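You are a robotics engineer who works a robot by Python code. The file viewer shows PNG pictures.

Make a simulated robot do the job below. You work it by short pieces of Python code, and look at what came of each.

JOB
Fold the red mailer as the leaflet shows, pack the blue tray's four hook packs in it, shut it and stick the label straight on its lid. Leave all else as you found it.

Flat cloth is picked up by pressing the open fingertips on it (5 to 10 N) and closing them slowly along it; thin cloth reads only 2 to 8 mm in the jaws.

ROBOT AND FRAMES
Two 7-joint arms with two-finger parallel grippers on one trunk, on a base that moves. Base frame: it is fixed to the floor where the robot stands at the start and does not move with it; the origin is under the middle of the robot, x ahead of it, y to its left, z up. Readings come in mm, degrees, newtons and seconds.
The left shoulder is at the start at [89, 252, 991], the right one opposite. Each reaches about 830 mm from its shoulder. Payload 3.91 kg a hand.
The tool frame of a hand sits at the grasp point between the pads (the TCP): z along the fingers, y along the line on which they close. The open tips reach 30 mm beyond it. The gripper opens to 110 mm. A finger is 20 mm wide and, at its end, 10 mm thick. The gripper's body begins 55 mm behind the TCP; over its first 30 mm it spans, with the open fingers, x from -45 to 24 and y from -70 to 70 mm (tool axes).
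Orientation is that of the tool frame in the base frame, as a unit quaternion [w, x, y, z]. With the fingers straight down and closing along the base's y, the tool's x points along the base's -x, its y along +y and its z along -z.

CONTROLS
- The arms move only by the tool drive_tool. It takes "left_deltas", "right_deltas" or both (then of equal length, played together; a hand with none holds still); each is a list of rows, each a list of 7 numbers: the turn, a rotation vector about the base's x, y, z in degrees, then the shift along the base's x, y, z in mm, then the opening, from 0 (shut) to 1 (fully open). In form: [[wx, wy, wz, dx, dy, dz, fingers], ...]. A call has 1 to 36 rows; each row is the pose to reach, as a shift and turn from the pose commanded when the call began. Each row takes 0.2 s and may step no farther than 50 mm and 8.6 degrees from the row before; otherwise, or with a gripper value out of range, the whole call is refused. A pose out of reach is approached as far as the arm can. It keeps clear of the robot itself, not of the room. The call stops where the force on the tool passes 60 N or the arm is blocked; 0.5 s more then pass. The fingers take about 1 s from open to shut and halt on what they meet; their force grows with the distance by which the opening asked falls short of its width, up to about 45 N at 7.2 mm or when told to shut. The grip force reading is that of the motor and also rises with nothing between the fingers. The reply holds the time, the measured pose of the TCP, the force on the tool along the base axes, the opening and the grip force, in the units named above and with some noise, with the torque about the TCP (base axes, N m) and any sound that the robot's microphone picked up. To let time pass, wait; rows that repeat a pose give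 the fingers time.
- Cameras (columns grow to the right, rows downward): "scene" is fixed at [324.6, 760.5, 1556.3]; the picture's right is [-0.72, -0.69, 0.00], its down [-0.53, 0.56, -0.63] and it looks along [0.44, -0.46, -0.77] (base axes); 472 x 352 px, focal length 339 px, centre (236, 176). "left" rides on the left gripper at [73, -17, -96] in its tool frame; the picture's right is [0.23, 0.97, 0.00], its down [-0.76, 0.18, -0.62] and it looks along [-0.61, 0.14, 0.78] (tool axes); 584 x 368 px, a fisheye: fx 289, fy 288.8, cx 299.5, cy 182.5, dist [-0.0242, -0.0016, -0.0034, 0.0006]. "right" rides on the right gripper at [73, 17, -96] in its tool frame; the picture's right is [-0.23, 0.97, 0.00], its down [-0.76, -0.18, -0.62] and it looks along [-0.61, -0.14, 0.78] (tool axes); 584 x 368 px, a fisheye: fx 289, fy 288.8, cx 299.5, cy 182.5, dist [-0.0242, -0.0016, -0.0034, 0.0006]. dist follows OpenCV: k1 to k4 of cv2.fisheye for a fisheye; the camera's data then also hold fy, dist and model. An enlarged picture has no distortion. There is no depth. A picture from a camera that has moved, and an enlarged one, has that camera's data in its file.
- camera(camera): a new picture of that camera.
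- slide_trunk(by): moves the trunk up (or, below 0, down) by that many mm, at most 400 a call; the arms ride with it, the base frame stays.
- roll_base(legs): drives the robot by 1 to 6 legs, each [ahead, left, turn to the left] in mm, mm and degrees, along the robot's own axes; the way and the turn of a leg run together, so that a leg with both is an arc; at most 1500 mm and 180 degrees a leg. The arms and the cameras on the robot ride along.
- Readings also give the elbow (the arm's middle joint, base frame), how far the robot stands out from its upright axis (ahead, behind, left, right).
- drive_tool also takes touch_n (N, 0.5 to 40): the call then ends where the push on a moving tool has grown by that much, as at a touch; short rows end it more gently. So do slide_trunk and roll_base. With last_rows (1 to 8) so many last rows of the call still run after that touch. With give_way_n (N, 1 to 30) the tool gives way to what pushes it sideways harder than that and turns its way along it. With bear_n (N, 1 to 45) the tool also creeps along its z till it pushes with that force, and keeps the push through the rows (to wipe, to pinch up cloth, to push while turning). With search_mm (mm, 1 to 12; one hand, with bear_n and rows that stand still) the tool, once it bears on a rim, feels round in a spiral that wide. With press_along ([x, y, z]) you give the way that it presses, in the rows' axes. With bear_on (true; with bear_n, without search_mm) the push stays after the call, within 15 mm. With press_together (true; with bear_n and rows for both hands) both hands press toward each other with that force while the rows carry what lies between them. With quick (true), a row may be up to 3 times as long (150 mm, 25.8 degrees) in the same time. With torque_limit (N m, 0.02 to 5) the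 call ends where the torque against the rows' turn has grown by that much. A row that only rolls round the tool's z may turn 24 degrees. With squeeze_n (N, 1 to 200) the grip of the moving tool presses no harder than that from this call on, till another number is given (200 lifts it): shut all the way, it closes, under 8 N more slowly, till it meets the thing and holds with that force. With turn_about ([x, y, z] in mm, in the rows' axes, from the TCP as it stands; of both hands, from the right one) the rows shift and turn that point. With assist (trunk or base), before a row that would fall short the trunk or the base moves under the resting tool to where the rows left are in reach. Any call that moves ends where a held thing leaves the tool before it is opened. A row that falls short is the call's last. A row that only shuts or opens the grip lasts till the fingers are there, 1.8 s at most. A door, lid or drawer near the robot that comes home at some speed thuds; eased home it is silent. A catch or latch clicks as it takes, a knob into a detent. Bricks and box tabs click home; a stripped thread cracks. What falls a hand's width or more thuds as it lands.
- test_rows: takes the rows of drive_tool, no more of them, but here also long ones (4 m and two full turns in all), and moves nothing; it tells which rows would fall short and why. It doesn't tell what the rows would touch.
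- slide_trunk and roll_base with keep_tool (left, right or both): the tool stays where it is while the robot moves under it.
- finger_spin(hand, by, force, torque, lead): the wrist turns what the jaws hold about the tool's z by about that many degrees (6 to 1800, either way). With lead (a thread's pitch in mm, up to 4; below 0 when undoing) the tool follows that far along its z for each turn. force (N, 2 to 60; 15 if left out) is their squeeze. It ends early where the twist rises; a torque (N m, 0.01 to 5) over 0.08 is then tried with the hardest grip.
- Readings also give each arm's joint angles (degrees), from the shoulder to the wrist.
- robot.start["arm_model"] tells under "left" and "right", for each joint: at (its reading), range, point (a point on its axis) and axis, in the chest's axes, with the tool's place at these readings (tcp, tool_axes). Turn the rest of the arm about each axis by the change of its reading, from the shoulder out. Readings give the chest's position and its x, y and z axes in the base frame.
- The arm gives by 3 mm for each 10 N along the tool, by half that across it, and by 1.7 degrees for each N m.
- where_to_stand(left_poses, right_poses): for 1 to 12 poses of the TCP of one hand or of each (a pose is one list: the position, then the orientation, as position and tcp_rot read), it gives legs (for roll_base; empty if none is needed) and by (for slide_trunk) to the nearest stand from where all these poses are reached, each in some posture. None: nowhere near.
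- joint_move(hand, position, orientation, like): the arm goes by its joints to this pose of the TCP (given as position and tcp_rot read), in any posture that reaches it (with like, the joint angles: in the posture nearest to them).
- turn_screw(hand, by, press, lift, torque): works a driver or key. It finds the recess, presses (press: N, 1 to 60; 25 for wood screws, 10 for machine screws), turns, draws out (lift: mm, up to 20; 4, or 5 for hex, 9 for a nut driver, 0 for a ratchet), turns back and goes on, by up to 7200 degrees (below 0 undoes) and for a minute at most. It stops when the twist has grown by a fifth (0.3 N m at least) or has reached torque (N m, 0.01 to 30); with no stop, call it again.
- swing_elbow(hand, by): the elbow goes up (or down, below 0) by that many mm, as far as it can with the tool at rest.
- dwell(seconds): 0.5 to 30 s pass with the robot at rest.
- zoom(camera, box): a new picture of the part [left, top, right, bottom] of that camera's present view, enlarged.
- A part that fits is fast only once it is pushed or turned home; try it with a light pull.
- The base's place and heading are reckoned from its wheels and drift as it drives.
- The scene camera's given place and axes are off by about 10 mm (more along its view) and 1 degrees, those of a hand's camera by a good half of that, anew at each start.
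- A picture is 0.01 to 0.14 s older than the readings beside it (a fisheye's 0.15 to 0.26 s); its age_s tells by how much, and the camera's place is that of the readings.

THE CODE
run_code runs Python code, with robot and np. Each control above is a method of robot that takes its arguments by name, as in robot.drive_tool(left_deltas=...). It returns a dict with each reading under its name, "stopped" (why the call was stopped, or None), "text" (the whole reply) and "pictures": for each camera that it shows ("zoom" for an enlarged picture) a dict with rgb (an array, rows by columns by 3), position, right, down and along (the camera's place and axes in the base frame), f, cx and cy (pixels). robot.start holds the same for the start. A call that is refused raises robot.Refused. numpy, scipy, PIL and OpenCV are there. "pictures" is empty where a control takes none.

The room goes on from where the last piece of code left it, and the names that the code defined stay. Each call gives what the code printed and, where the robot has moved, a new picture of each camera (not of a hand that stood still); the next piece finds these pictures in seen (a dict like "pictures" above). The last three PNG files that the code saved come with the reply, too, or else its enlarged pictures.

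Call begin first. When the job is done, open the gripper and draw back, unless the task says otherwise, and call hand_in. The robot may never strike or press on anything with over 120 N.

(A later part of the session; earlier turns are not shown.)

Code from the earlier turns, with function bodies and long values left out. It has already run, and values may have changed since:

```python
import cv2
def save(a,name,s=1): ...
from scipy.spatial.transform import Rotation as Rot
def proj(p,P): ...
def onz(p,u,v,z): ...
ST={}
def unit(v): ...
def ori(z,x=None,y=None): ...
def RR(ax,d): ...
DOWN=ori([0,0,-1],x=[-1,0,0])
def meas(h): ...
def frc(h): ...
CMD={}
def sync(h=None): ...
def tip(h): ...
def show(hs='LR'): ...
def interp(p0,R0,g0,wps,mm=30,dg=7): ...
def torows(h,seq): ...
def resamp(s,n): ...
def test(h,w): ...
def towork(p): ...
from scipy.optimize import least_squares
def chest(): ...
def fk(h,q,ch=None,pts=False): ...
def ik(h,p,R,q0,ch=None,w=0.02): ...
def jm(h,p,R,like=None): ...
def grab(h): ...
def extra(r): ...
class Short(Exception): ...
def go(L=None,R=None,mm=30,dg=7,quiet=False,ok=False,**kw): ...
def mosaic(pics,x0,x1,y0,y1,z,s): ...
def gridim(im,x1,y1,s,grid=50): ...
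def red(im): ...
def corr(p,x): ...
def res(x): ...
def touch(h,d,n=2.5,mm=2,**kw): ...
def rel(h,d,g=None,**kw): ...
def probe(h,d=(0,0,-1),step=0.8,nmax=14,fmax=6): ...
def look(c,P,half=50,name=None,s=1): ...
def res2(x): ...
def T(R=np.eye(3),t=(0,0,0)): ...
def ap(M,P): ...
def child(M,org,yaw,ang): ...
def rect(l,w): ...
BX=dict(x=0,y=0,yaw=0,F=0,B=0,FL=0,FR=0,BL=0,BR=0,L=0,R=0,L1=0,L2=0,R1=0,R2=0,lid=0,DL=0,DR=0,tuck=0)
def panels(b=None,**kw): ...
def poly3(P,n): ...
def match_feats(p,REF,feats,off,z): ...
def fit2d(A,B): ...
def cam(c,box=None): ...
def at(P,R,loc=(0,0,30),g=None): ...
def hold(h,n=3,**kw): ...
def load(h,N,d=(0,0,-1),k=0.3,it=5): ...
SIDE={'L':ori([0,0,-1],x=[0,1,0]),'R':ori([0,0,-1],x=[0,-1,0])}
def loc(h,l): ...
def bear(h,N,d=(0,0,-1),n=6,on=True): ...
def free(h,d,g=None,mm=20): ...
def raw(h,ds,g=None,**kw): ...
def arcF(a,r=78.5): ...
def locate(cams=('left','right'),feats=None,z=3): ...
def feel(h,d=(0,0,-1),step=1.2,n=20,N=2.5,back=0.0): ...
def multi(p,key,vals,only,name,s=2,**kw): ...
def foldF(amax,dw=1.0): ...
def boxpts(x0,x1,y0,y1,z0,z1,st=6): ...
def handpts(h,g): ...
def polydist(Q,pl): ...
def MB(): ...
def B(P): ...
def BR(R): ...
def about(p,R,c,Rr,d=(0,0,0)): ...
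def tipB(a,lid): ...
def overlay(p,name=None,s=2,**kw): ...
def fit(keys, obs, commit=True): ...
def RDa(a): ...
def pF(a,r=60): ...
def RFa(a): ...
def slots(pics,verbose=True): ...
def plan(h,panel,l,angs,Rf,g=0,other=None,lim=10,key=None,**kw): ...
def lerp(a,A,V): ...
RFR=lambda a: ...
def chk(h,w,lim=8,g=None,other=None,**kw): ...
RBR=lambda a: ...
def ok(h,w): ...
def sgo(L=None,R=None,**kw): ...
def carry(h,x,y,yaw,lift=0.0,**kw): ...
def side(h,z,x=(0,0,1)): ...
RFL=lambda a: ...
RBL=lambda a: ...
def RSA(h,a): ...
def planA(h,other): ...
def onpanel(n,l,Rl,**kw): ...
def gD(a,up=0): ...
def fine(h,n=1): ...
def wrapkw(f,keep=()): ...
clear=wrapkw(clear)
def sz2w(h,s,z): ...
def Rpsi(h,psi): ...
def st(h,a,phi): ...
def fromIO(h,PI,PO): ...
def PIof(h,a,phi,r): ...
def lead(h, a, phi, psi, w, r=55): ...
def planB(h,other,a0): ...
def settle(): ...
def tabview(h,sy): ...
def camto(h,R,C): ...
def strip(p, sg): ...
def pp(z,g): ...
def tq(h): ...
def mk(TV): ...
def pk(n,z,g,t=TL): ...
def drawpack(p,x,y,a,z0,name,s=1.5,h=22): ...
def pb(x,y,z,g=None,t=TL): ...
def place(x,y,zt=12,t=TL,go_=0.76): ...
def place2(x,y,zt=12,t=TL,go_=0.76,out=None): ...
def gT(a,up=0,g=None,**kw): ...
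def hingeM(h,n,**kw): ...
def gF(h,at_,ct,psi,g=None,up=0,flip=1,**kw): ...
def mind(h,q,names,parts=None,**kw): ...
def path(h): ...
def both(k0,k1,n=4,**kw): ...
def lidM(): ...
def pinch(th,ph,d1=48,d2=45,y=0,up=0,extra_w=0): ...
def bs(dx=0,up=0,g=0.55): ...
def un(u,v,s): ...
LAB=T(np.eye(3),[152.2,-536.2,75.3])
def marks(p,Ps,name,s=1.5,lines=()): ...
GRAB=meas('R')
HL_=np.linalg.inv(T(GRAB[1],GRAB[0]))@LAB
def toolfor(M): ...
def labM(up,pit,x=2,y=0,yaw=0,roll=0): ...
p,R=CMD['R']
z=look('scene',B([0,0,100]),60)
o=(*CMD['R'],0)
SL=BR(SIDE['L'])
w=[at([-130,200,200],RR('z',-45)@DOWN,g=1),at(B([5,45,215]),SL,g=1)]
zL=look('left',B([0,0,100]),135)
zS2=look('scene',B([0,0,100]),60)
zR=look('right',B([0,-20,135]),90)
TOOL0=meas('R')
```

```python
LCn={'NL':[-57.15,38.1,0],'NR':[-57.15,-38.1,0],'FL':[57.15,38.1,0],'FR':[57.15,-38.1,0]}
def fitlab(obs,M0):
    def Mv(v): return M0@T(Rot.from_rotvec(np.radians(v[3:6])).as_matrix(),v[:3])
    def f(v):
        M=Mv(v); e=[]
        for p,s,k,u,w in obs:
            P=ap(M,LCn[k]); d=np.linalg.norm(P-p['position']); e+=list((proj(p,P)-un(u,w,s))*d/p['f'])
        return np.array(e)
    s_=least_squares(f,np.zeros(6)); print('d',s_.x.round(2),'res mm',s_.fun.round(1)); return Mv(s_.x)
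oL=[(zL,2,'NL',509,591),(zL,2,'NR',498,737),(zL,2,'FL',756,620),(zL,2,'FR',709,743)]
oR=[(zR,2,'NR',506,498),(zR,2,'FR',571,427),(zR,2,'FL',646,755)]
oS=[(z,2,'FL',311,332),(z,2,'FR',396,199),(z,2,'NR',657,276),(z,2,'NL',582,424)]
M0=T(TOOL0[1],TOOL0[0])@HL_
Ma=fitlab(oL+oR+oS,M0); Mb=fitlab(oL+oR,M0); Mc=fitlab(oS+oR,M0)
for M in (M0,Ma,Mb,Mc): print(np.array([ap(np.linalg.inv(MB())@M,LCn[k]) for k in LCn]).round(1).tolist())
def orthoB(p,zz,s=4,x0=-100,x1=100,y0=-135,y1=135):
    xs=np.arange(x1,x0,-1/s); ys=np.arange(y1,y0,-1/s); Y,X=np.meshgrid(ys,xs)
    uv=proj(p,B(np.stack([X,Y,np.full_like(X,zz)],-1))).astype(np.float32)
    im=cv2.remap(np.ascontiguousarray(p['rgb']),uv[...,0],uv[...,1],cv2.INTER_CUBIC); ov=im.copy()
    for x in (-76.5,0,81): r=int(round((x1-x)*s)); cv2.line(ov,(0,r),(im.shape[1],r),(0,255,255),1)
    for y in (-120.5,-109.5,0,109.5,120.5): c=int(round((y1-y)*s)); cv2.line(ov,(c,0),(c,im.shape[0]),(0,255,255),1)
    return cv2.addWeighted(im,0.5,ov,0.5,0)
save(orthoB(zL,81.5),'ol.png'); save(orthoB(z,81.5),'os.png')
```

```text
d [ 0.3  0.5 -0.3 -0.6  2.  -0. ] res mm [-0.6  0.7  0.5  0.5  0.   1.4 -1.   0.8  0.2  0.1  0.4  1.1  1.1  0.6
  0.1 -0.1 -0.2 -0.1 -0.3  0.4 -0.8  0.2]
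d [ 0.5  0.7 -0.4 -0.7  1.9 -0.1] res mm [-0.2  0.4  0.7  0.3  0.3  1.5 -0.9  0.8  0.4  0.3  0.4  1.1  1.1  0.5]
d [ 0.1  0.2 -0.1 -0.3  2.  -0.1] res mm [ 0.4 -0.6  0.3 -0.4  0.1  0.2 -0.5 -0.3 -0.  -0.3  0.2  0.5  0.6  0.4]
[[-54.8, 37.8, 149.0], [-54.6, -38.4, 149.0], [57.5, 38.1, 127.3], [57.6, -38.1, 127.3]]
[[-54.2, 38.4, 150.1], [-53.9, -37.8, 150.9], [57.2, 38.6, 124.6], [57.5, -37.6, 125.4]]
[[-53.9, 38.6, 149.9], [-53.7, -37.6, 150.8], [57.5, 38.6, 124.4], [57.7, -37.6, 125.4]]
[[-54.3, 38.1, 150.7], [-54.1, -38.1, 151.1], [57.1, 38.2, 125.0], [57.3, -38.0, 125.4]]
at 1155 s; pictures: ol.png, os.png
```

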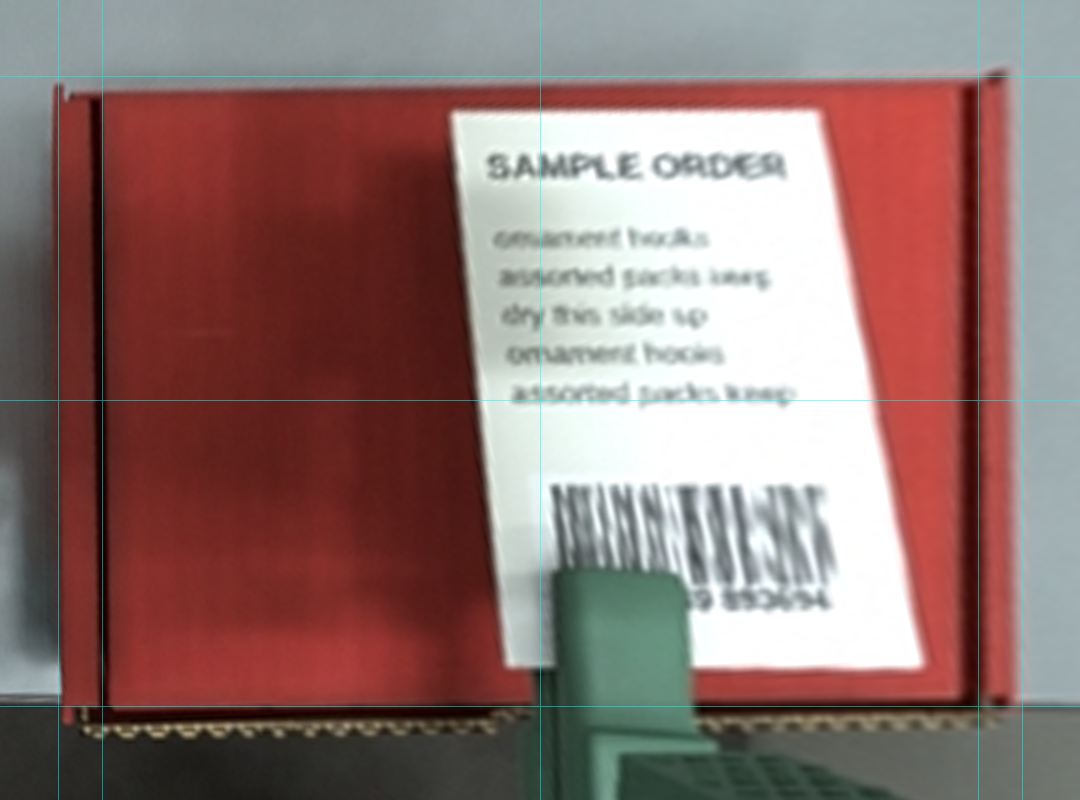

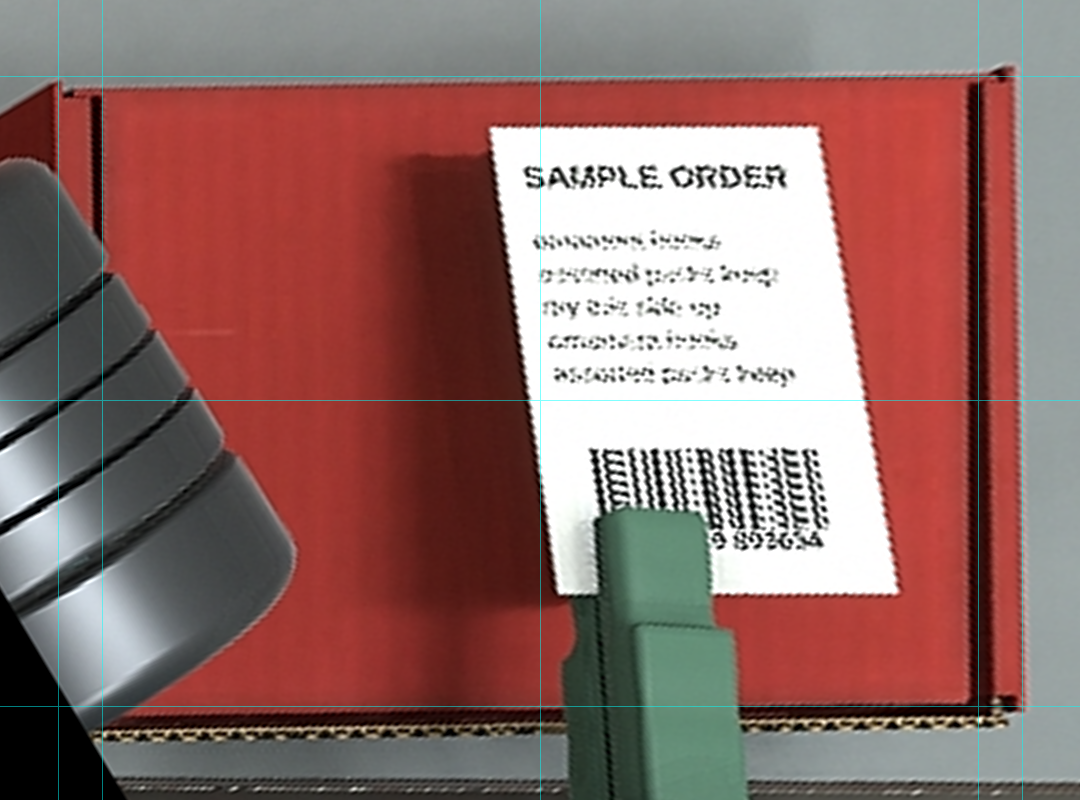

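```python
HL_=np.linalg.inv(T(TOOL0[1],TOOL0[0]))@Ma
BX['yaw']+=0.9; BX['y']+=1.0; BX['x']-=1.0
sgo(R=toolfor(labM(6,9.7)),mm=6,dg=2,quiet=True); fine('R'); settle()
def labnow(): p,R=meas('R'); return T(R,p)@HL_
def labshow():
    M=np.linalg.inv(MB())@labnow(); print(np.array([ap(M,LCn[k]) for k in LCn]).round(1).tolist(),'yaw',np.degrees(np.arctan2(M[1,0],M[0,0])).round(2))
labshow(); print([s for s in clear('R',*CMD['R'],g=0.05,lim=15)])
sgo(L=at(B([5,0,200]),BR(SIDE['L']),g=1),quiet=True); settle(); settle()
zL=look('left',B([0,0,90]),135)
im=orthoB(zL,81.5); save(im,'ol.png')
marks(zL,[ap(labnow(),LCn[k]) for k in LCn],'l.png',2)
zR=look('right',B([20,-10,90]),70); marks(zR,[ap(labnow(),LCn[k]) for k in LCn],'r.png',1.5)
```

```text
[[-51.8, 39.6, 107.5], [-51.7, -36.6, 107.0], [60.8, 40.0, 88.3], [61.0, -36.2, 87.8]] yaw 0.19
['f+/F 12', 'f+/lid 9', 'f+/tuck 11']
at 1160 s; pictures: scene, right, left, ol.png, l.png, r.png
```

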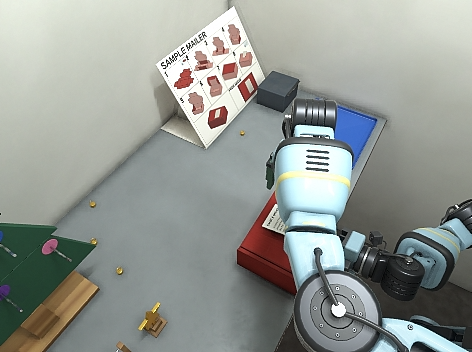

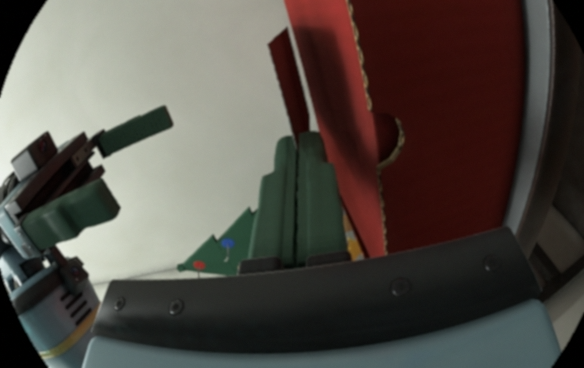

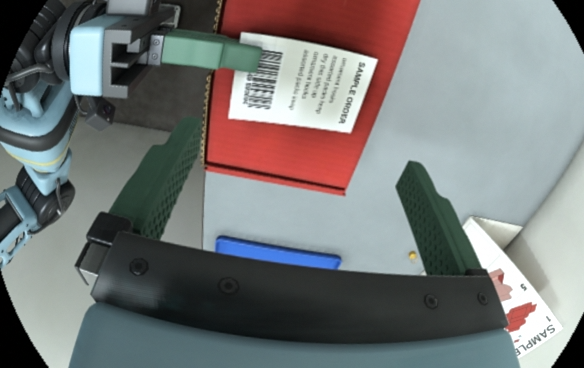

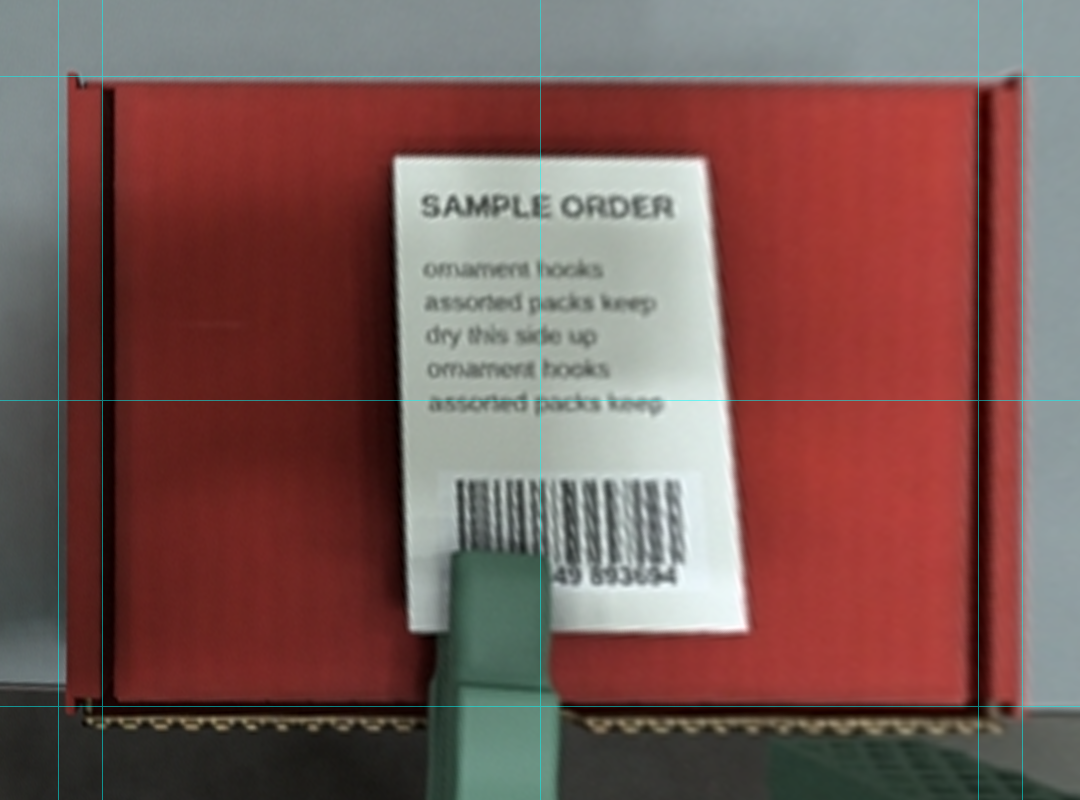

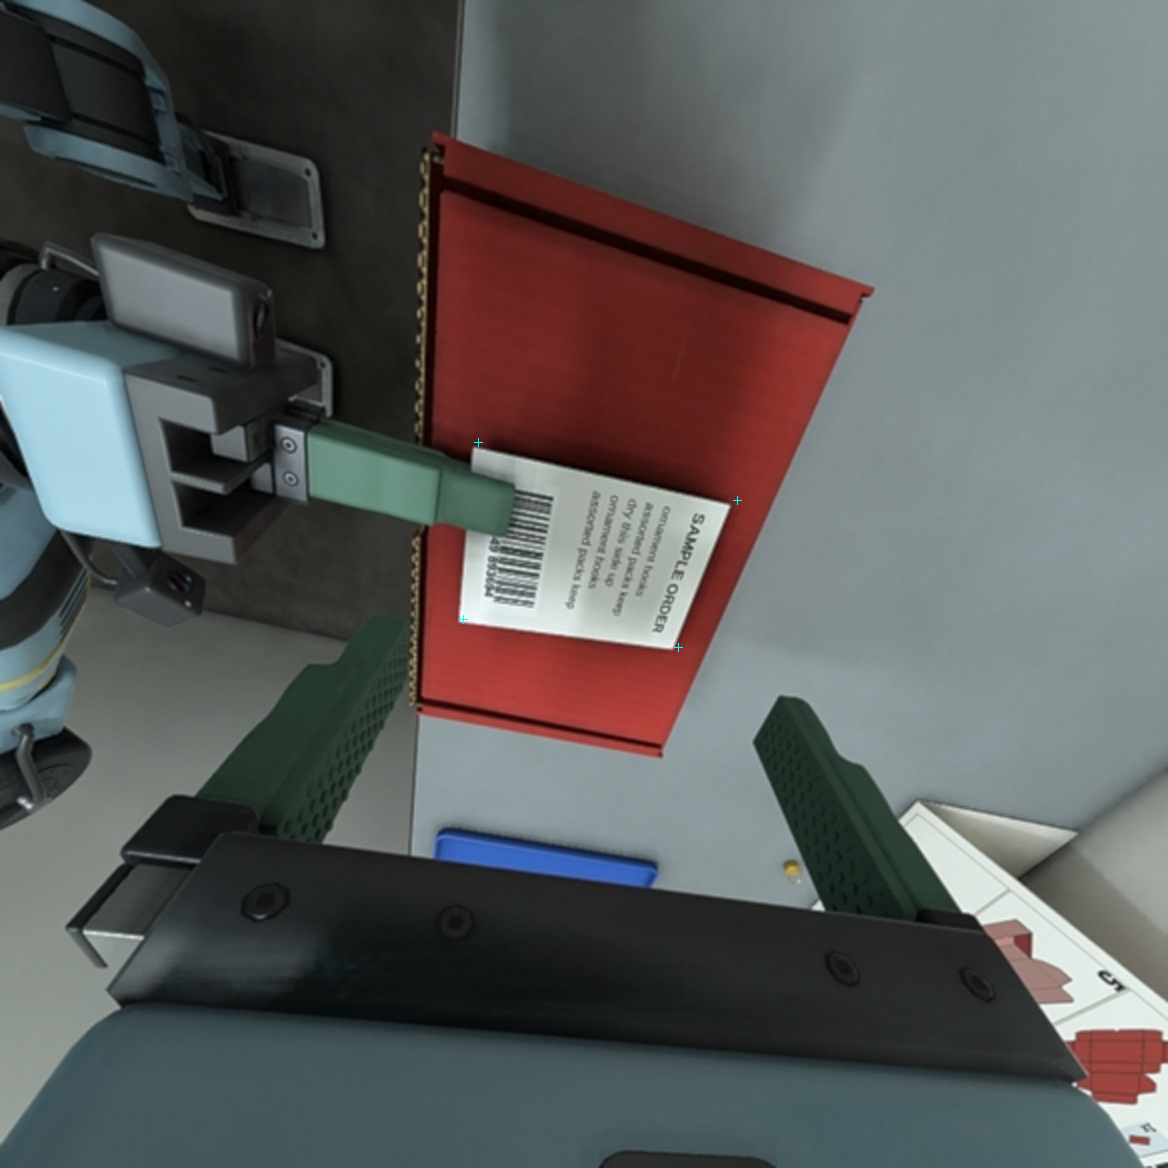

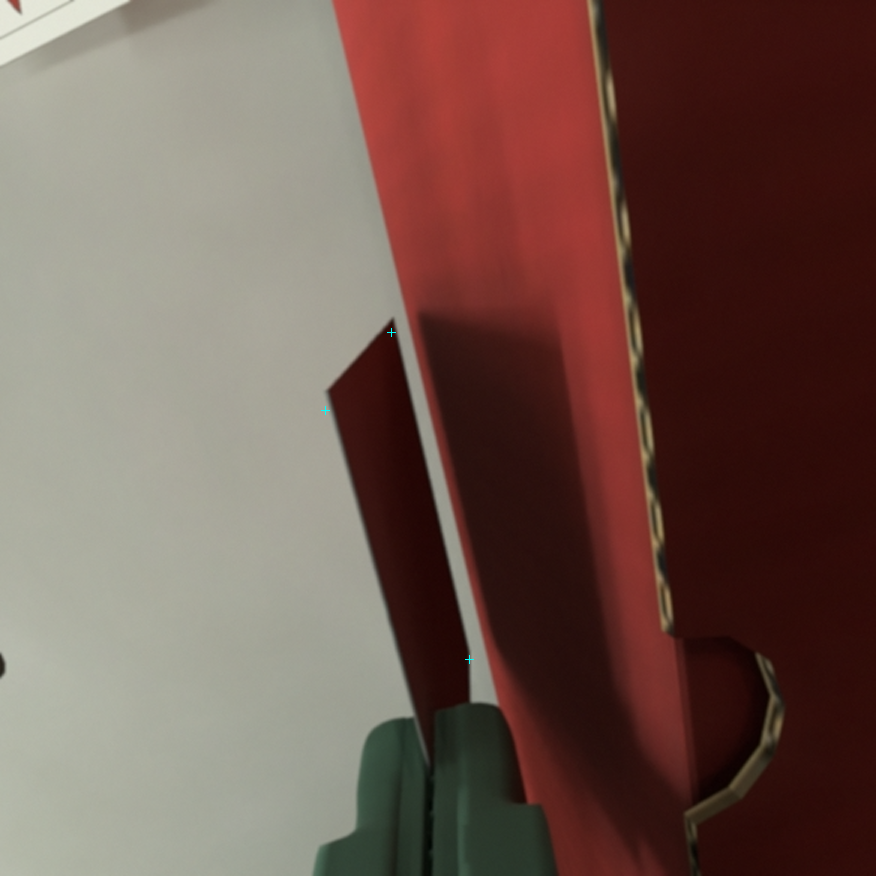

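```python
RP=BR(RR('y',-10)@DOWN)
def lp(x,z,y=0,g=0.38): return at(B([x,y,z]),RP,g=g)
o=(*CMD['R'],0)
w=[at(B([40,0,175]),BR(RR('z',-45)@DOWN),g=0.38),lp(62,140),lp(62,101)]
print(chk('L',w,other=o,lim=12)); sgo(L=w,mm=20,quiet=True); fine('L')
p,R=CMD['R']; go(R=[(p+[0,0,-3.5],R)]*4,quiet=True); settle(); settle(); labshow(); print(frc('R'))
zR=look('right',B([59,0,85]),45); marks(zR,[B([59.3,y,zz]) for y in (-38,38) for zz in (80,82,84,86)],'r.png',1.5)
zL=look('left',B([50,0,85]),100); marks(zL,[B([59.3,y,84]) for y in (-38.1,38.1)],'l.png',1.5)
```

```text
0
[[-52.4, 37.8, 102.0], [-52.2, -38.4, 101.5], [60.3, 38.2, 82.8], [60.5, -38.0, 82.3]] yaw 0.19
[-0.5 -0.3  0. ]
at 1166 s; pictures: scene, right, left, r.png, l.png
```

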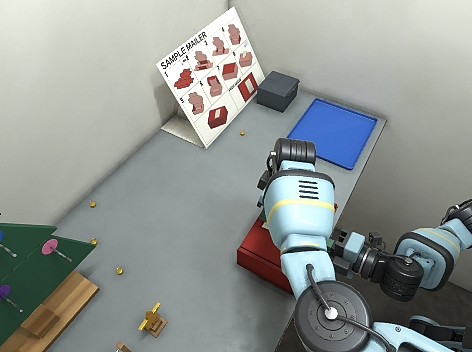

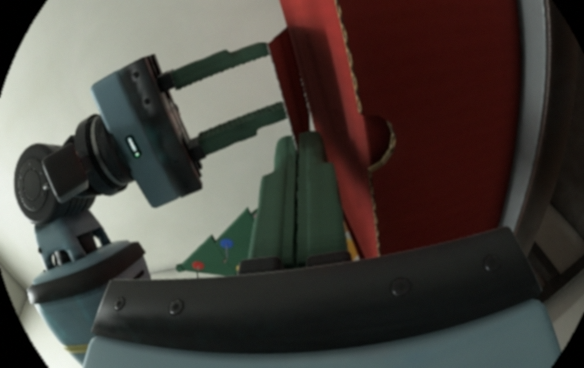

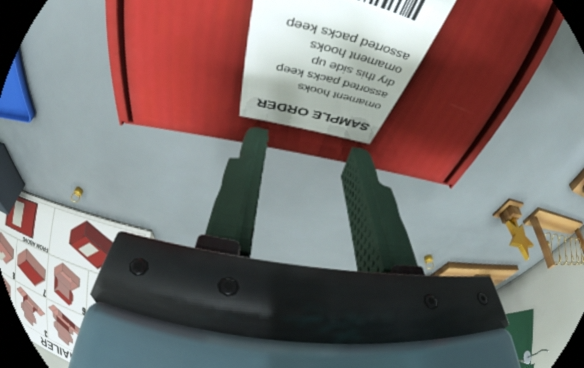

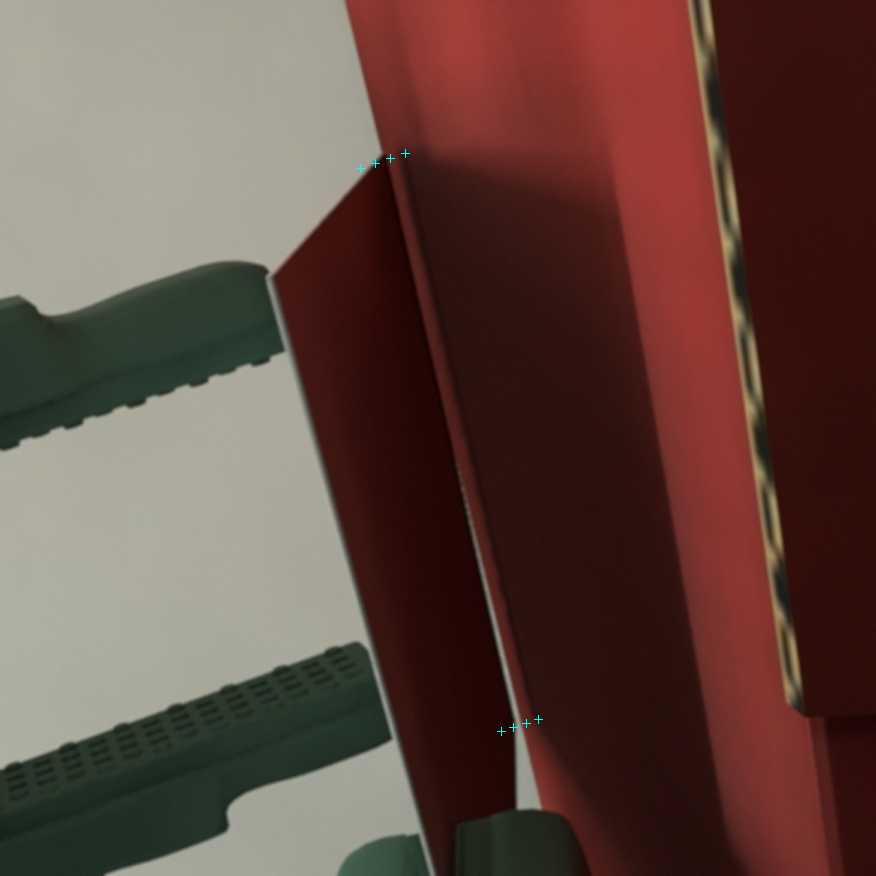

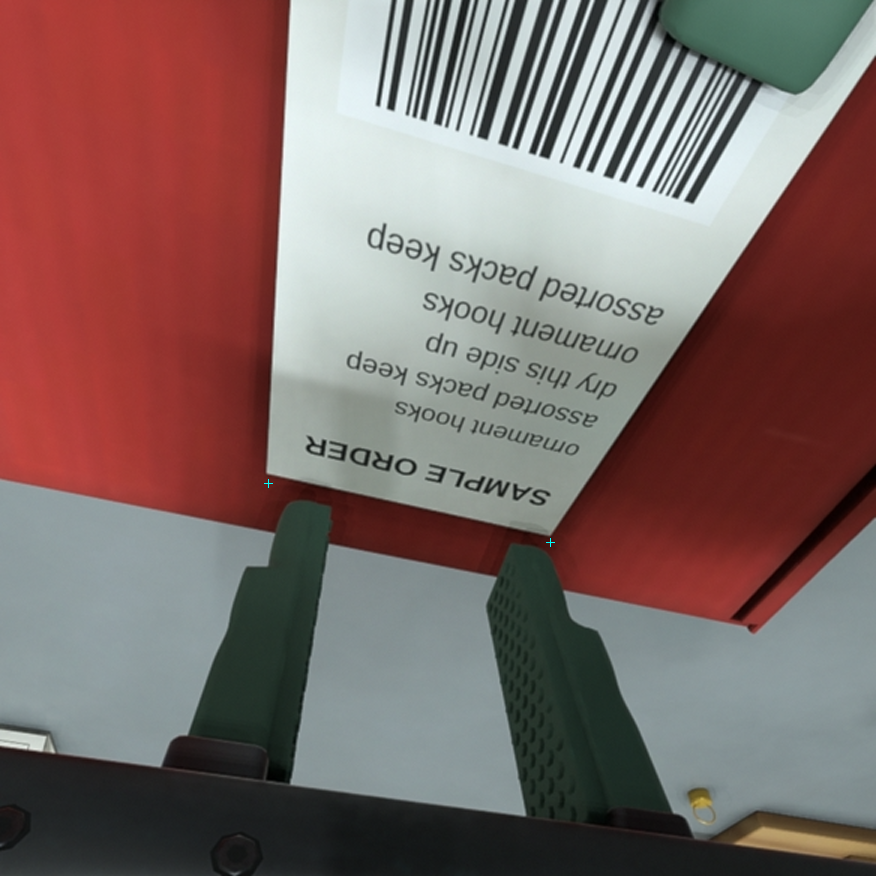

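```python
iB=np.linalg.inv(MB())
for u,v,zz in ((267,473,82.8),(551,534,83.3),(200,515,81),(650,607,81),(733,617,81)): print(ap(iB,onz(zL,*un(u,v,1.5),zz)))
print(ap(iB,tip('L')),ap(iB,tip('R')),CMD['R'][0]-meas('R')[0])
```

```text
[ 57.2 -38.6  82.8]
[57.3 37.6 83.3]
[ 76.9 -55.8  81. ]
[78.4 79.6 81. ]
[ 75.9 106.4  81. ]
[ 61.6   0.4 100.9] [-35.7  17.6  98.3] [-1.2  0.3  1.9]
at 1166 s; pictures: none, as the robot has not moved
```

```python
def edge(p,a,b,zz,half=5,ch=1,n=40):
    a=np.array(a,float); b=np.array(b,float); d=unit(np.r_[b-a,0])[:2]; nn=np.array([-d[1],d[0]]); ts=np.arange(-half,half,0.1); out=[]
    img=np.ascontiguousarray(p['rgb'][...,ch].astype(np.float32))
    for c in np.linspace(a,b,n):
        Q=c+ts[:,None]*nn; uv=proj(p,B(np.c_[Q,np.full(len(ts),zz)])).astype(np.float32)
        v=cv2.remap(img,uv[None,:,0],uv[None,:,1],cv2.INTER_CUBIC)[0]; g=np.abs(np.convolve(np.gradient(v),np.ones(7)/7,'same')); g[:4]=g[-4:]=0
        out.append(c+ts[g.argmax()]*nn)
    out=np.array(out); s=(out-a)@d; t=(out-a)@nn; k=np.polyfit(s,t,1); m=np.abs(t-np.polyval(k,s))<0.6; k=np.polyfit(s[m],t[m],1)
    return round(float(np.degrees(np.arctan(k[0]))),2),out[m].mean(0).round(2),int(m.sum())
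print('label far',edge(zL,(57.3,-34),(57.3,34),83))
print('lid back',edge(zL,(78,-100),(78,-45),81),edge(zL,(78,45),(78,100),81))
p,R=CMD['R']; r=go(R=[(p+[0,0,-3.0],R)]*4,quiet=True); settle(); settle(); labshow(); print(frc('R'),ST.get('heard'))
zR=look('right',B([59,0,85]),45); marks(zR,[B([59.3,y,zz]) for y in (-38,38) for zz in (80,82,84,86)],'r.png',1.5)
```

```text
label far (-0.81, array([57.7,  0. ]), 40)
lid back (-0.14, array([ 78. , -72.5]), 40) (-0.41, array([78.4, 78.6]), 31)
[[-53.1, 38.0, 100.3], [-53.0, -38.2, 99.8], [59.6, 38.2, 81.6], [59.7, -38.0, 81.0]] yaw 0.13
[-0.  -0.2  0.7] None
at 1168 s; pictures: scene, r.png
```

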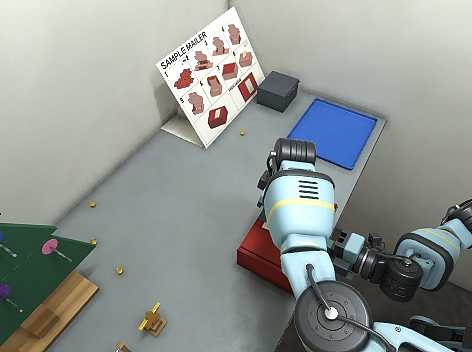

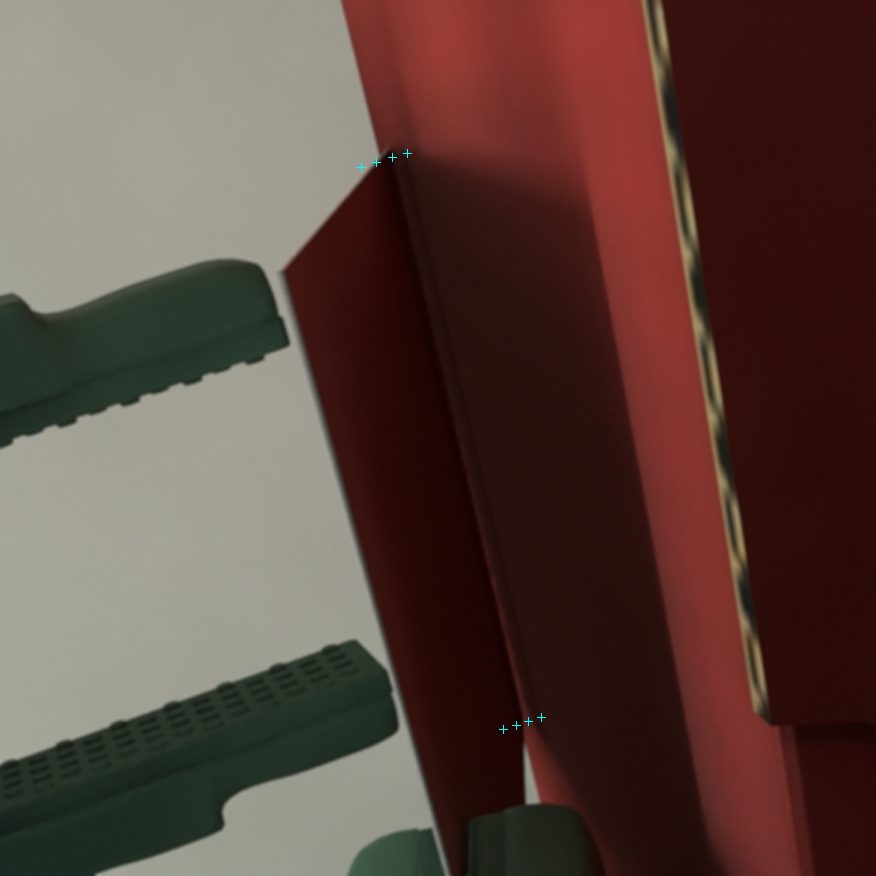

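```python
p,R=CMD['R']; r=go(R=[(p+[0,0,-1.3],R)]*4,quiet=True); print(frc('R'))
go(L=lp(61,89),mm=3,quiet=True); fine('L'); print(ap(iB,tip('L')),frc('L'))
feel('L',step=1.0,n=9,N=2.0); print(ap(iB,tip('L')),frc('R'),ST.get('heard'))
settle(); labshow()
zR=look('right',B([30,0,88]),60); save(zR['rgb'],'r.png',1.5)
zL=look('left',B([50,0,85]),100); save(zL['rgb'],'l.png',1.5)
```

```text
[ 0.2 -0.7  1.8]
[62.1 -0.1 88.6] [0.5 0.8 0.2]
L feel f 4.0 tip [-50.3 -12.9  84.5]
[60.8 -0.6 84.5] [0.3 0.  0.1] None
[[-52.6, 37.9, 98.9], [-52.4, -38.3, 98.7], [60.2, 38.2, 80.1], [60.4, -38.0, 79.9]] yaw 0.17
at 1174 s; pictures: scene, left, r.png, l.png
```

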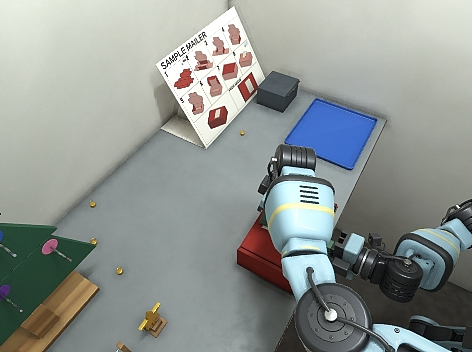

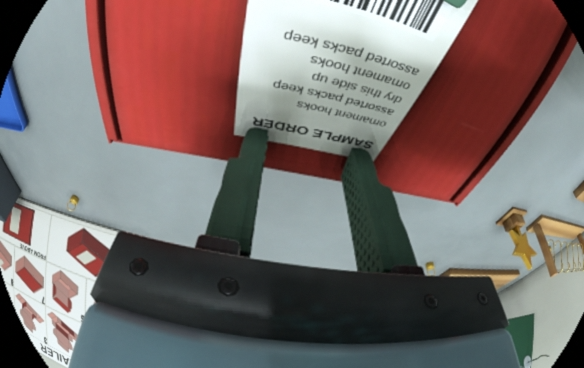

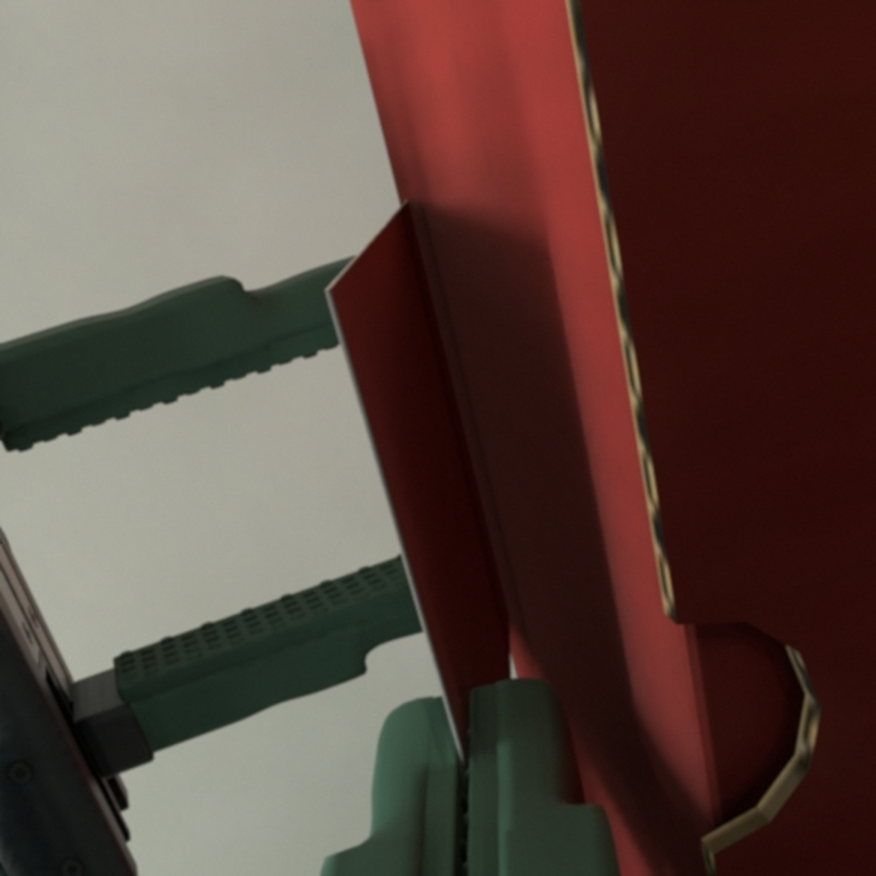

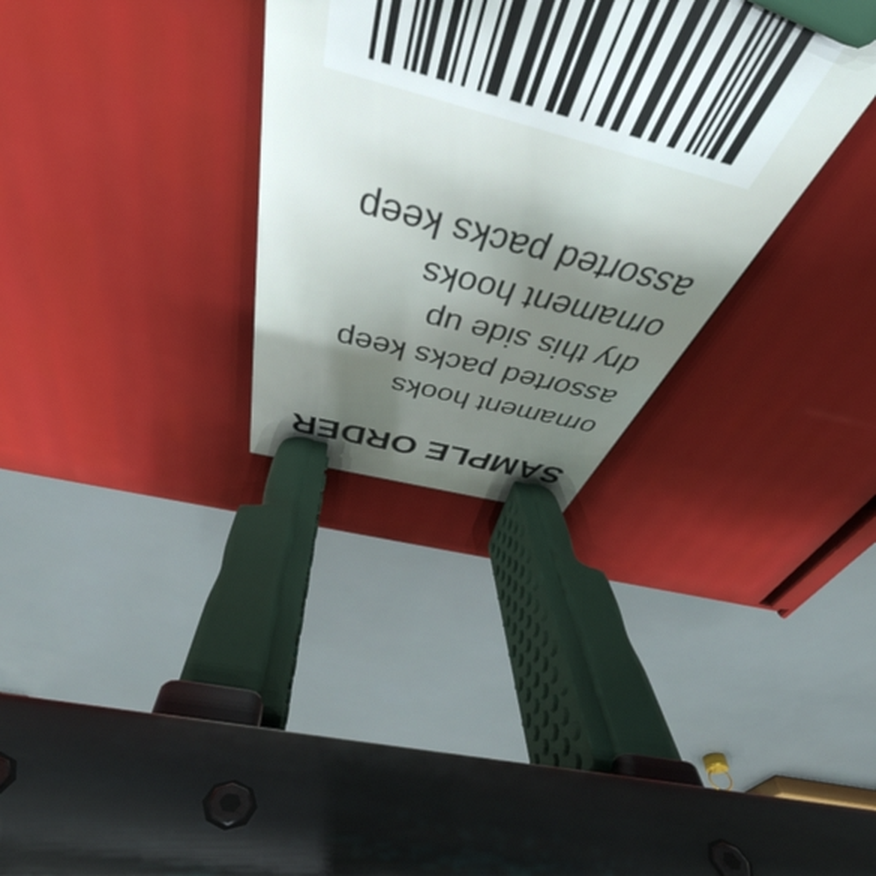

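```python
bear('L',4,n=5)
p,R=CMD['R']; go(R=[(p,R,0.05)]*4,quiet=True,ok=True); print(frc('R'),frc('L'),ST['right_width'],ST.get('heard'))
r=go(R=[(p-R[:,2]*30,R,0.05)],mm=3,quiet=True,ok=True); print(r['stopped'],frc('R'),frc('L'),ST.get('heard'))
settle()
zR=look('right',B([0,0,88]),70); save(zR['rgb'],'r.png',1.5)
zL=look('left',B([30,0,85]),130); save(zL['rgb'],'l.png',1.5)
```

```text
L bear tip [-50.3 -13.   84.5] F [-0.1  0.9  2.7]
[ 0.4  0.3 -0.5] [-0.3  0.1  2.9] 5.9 None
None [-0.9  0.3 -0.3] [-0.3  1.9  3.5] None
at 1180 s; pictures: scene, right, r.png, l.png
```

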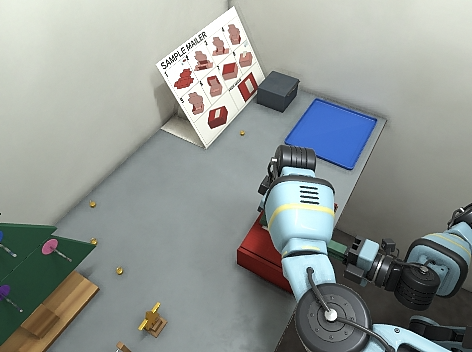

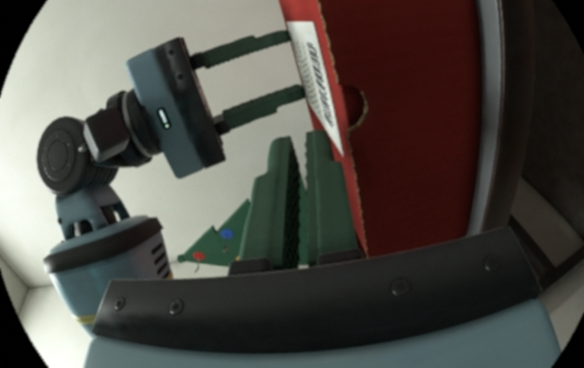

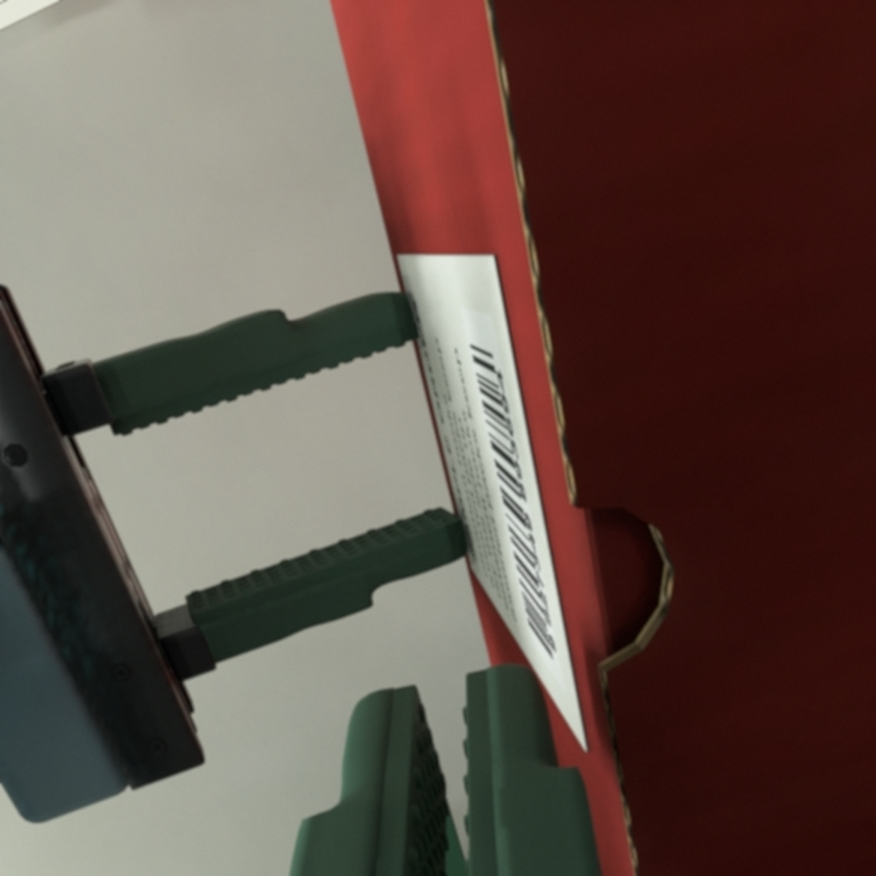

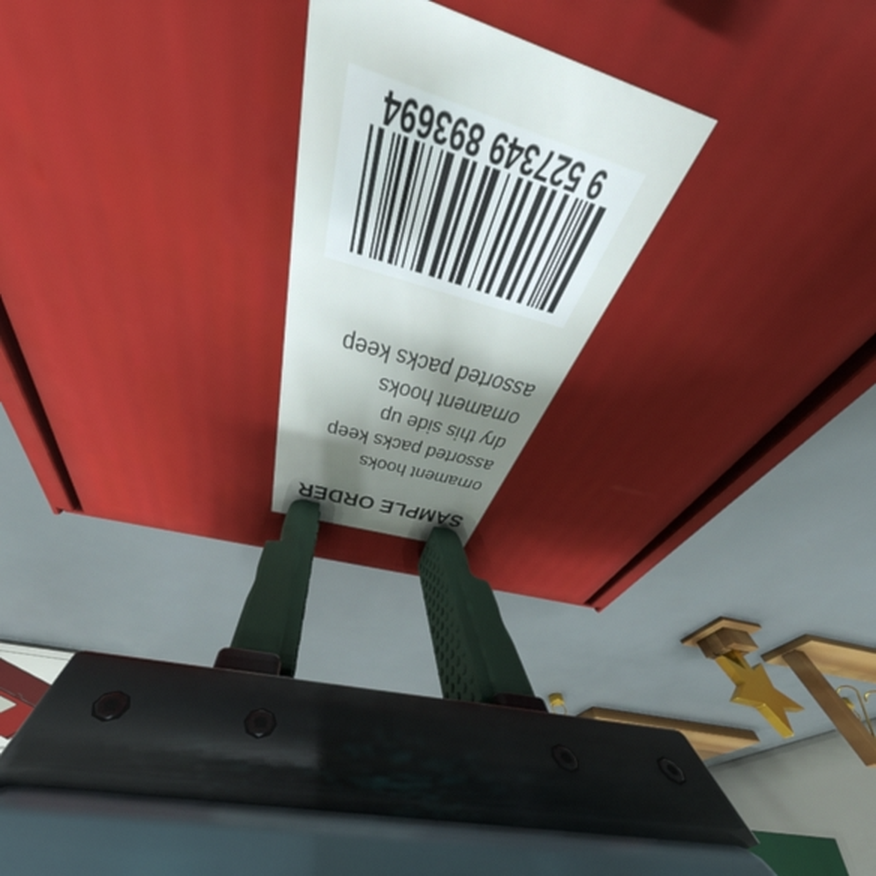

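```python
p,R=CMD['R']
w=[(p+[-5,-10,45],R,0.05),at([-150,-200,170],RR('y',20)@R,g=0.3),at([-130,-280,180],RR('y',70)@R,g=1)]
sgo(R=w,mm=25)
bear('L',9,n=8,on=False); print(ST.get('heard'))
free('L',[0,0,25],mm=10)
sgo(L=[at(B([-35,0,175]),BR(DOWN),g=1)],mm=20,quiet=True); settle(); settle()
zL=look('left',B([0,0,80]),135); save(orthoB(zL,80.5),'ol.png')
```

```text
R tcp [-134.7 -278.6  209.4] tip [-129.4 -280.2  179.9] z [0.18, -0.05, -0.98] x [-0.02, -1.0, 0.05] F [ 0.5  0.3 -0.1] w 110.1 gf 0.1 err [ 0.6 -0.1 -0.1] 
   J [78.3, 41.7, -37.8, 109.2, 58.8, -115.7, -45.0] elb [-365.4 -456.1  249. ]
L bear tip [-50.2 -12.5  83.1] F [-0.6  1.9 10.3]
None
at 1190 s; pictures: scene, right, left, ol.png
```

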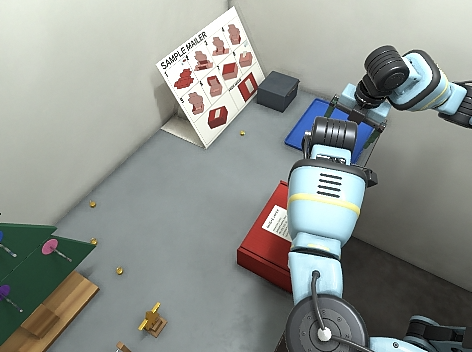

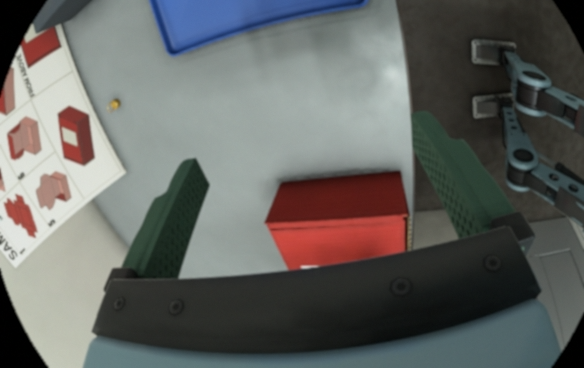

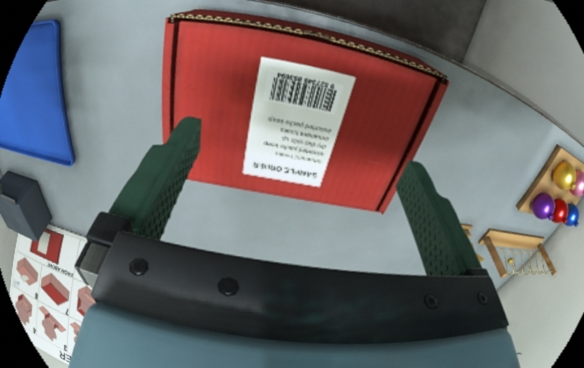

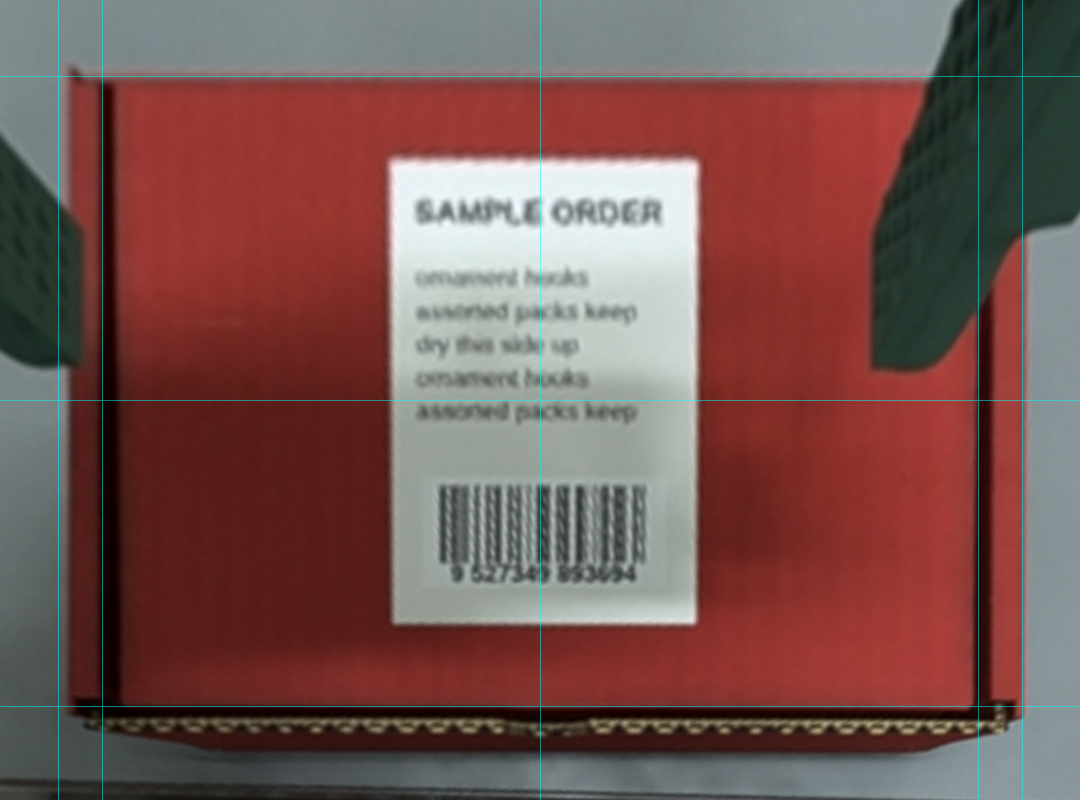

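```python
RD0=BR(DOWN)
def dab(x,g,N=10):
    sgo(L=[at(B([x,-0.5,92]),RD0,g=g)],mm=20,quiet=True)
    go(L=[at(B([x,-0.5,84]),RD0,g=g)]*2,quiet=True)
    bear('L',N,n=10,on=False)
    free('L',[0,0,13],mm=7)
ST.pop('heard',None)
sgo(L=at(B([0,0,110]),RD0,g=0.42),quiet=True)
for x in (2,25,48,-21,-44): dab(x,0.42)
for x in (-44,-21,2,25,48): dab(x,0.08)
print(ST.get('heard'))
sgo(L=[at(B([-35,0,175]),BR(DOWN),g=1)],mm=20,quiet=True); settle(); settle()
zL=look('left',B([0,0,80]),135); save(orthoB(zL,80.5),'ol.png')
```

```text
L bear tip [-108.2  -14.5   79.8] F [-0.9  1.4  9.6]
L bear tip [-83.3 -14.   80. ] F [-2.7  1.9  9.1]
L bear tip [-61.3 -12.7  81.1] F [-1.8  2.   9.9]
L bear tip [-131.8  -14.2   79.5] F [-2.8  1.9 10.4]
L bear tip [-155.9  -14.4   78.4] F [-0.9  2.3 10.8]
L bear tip [-153.5  -16.    78.5] F [-1.2  0.9 10.9]
L bear tip [-133.6  -15.4   79.6] F [-0.8  1.5 10.9]
L bear tip [-108.3  -14.1   80.8] F [-1.6  2.8  9. ]
L bear tip [-85.1 -12.3  81.2] F [-1.2  1.3 11.1]
L bear tip [-63.8 -11.7  80.1] F [-1.3  2.1 10.1]
None
at 1240 s; pictures: scene, ol.png
```

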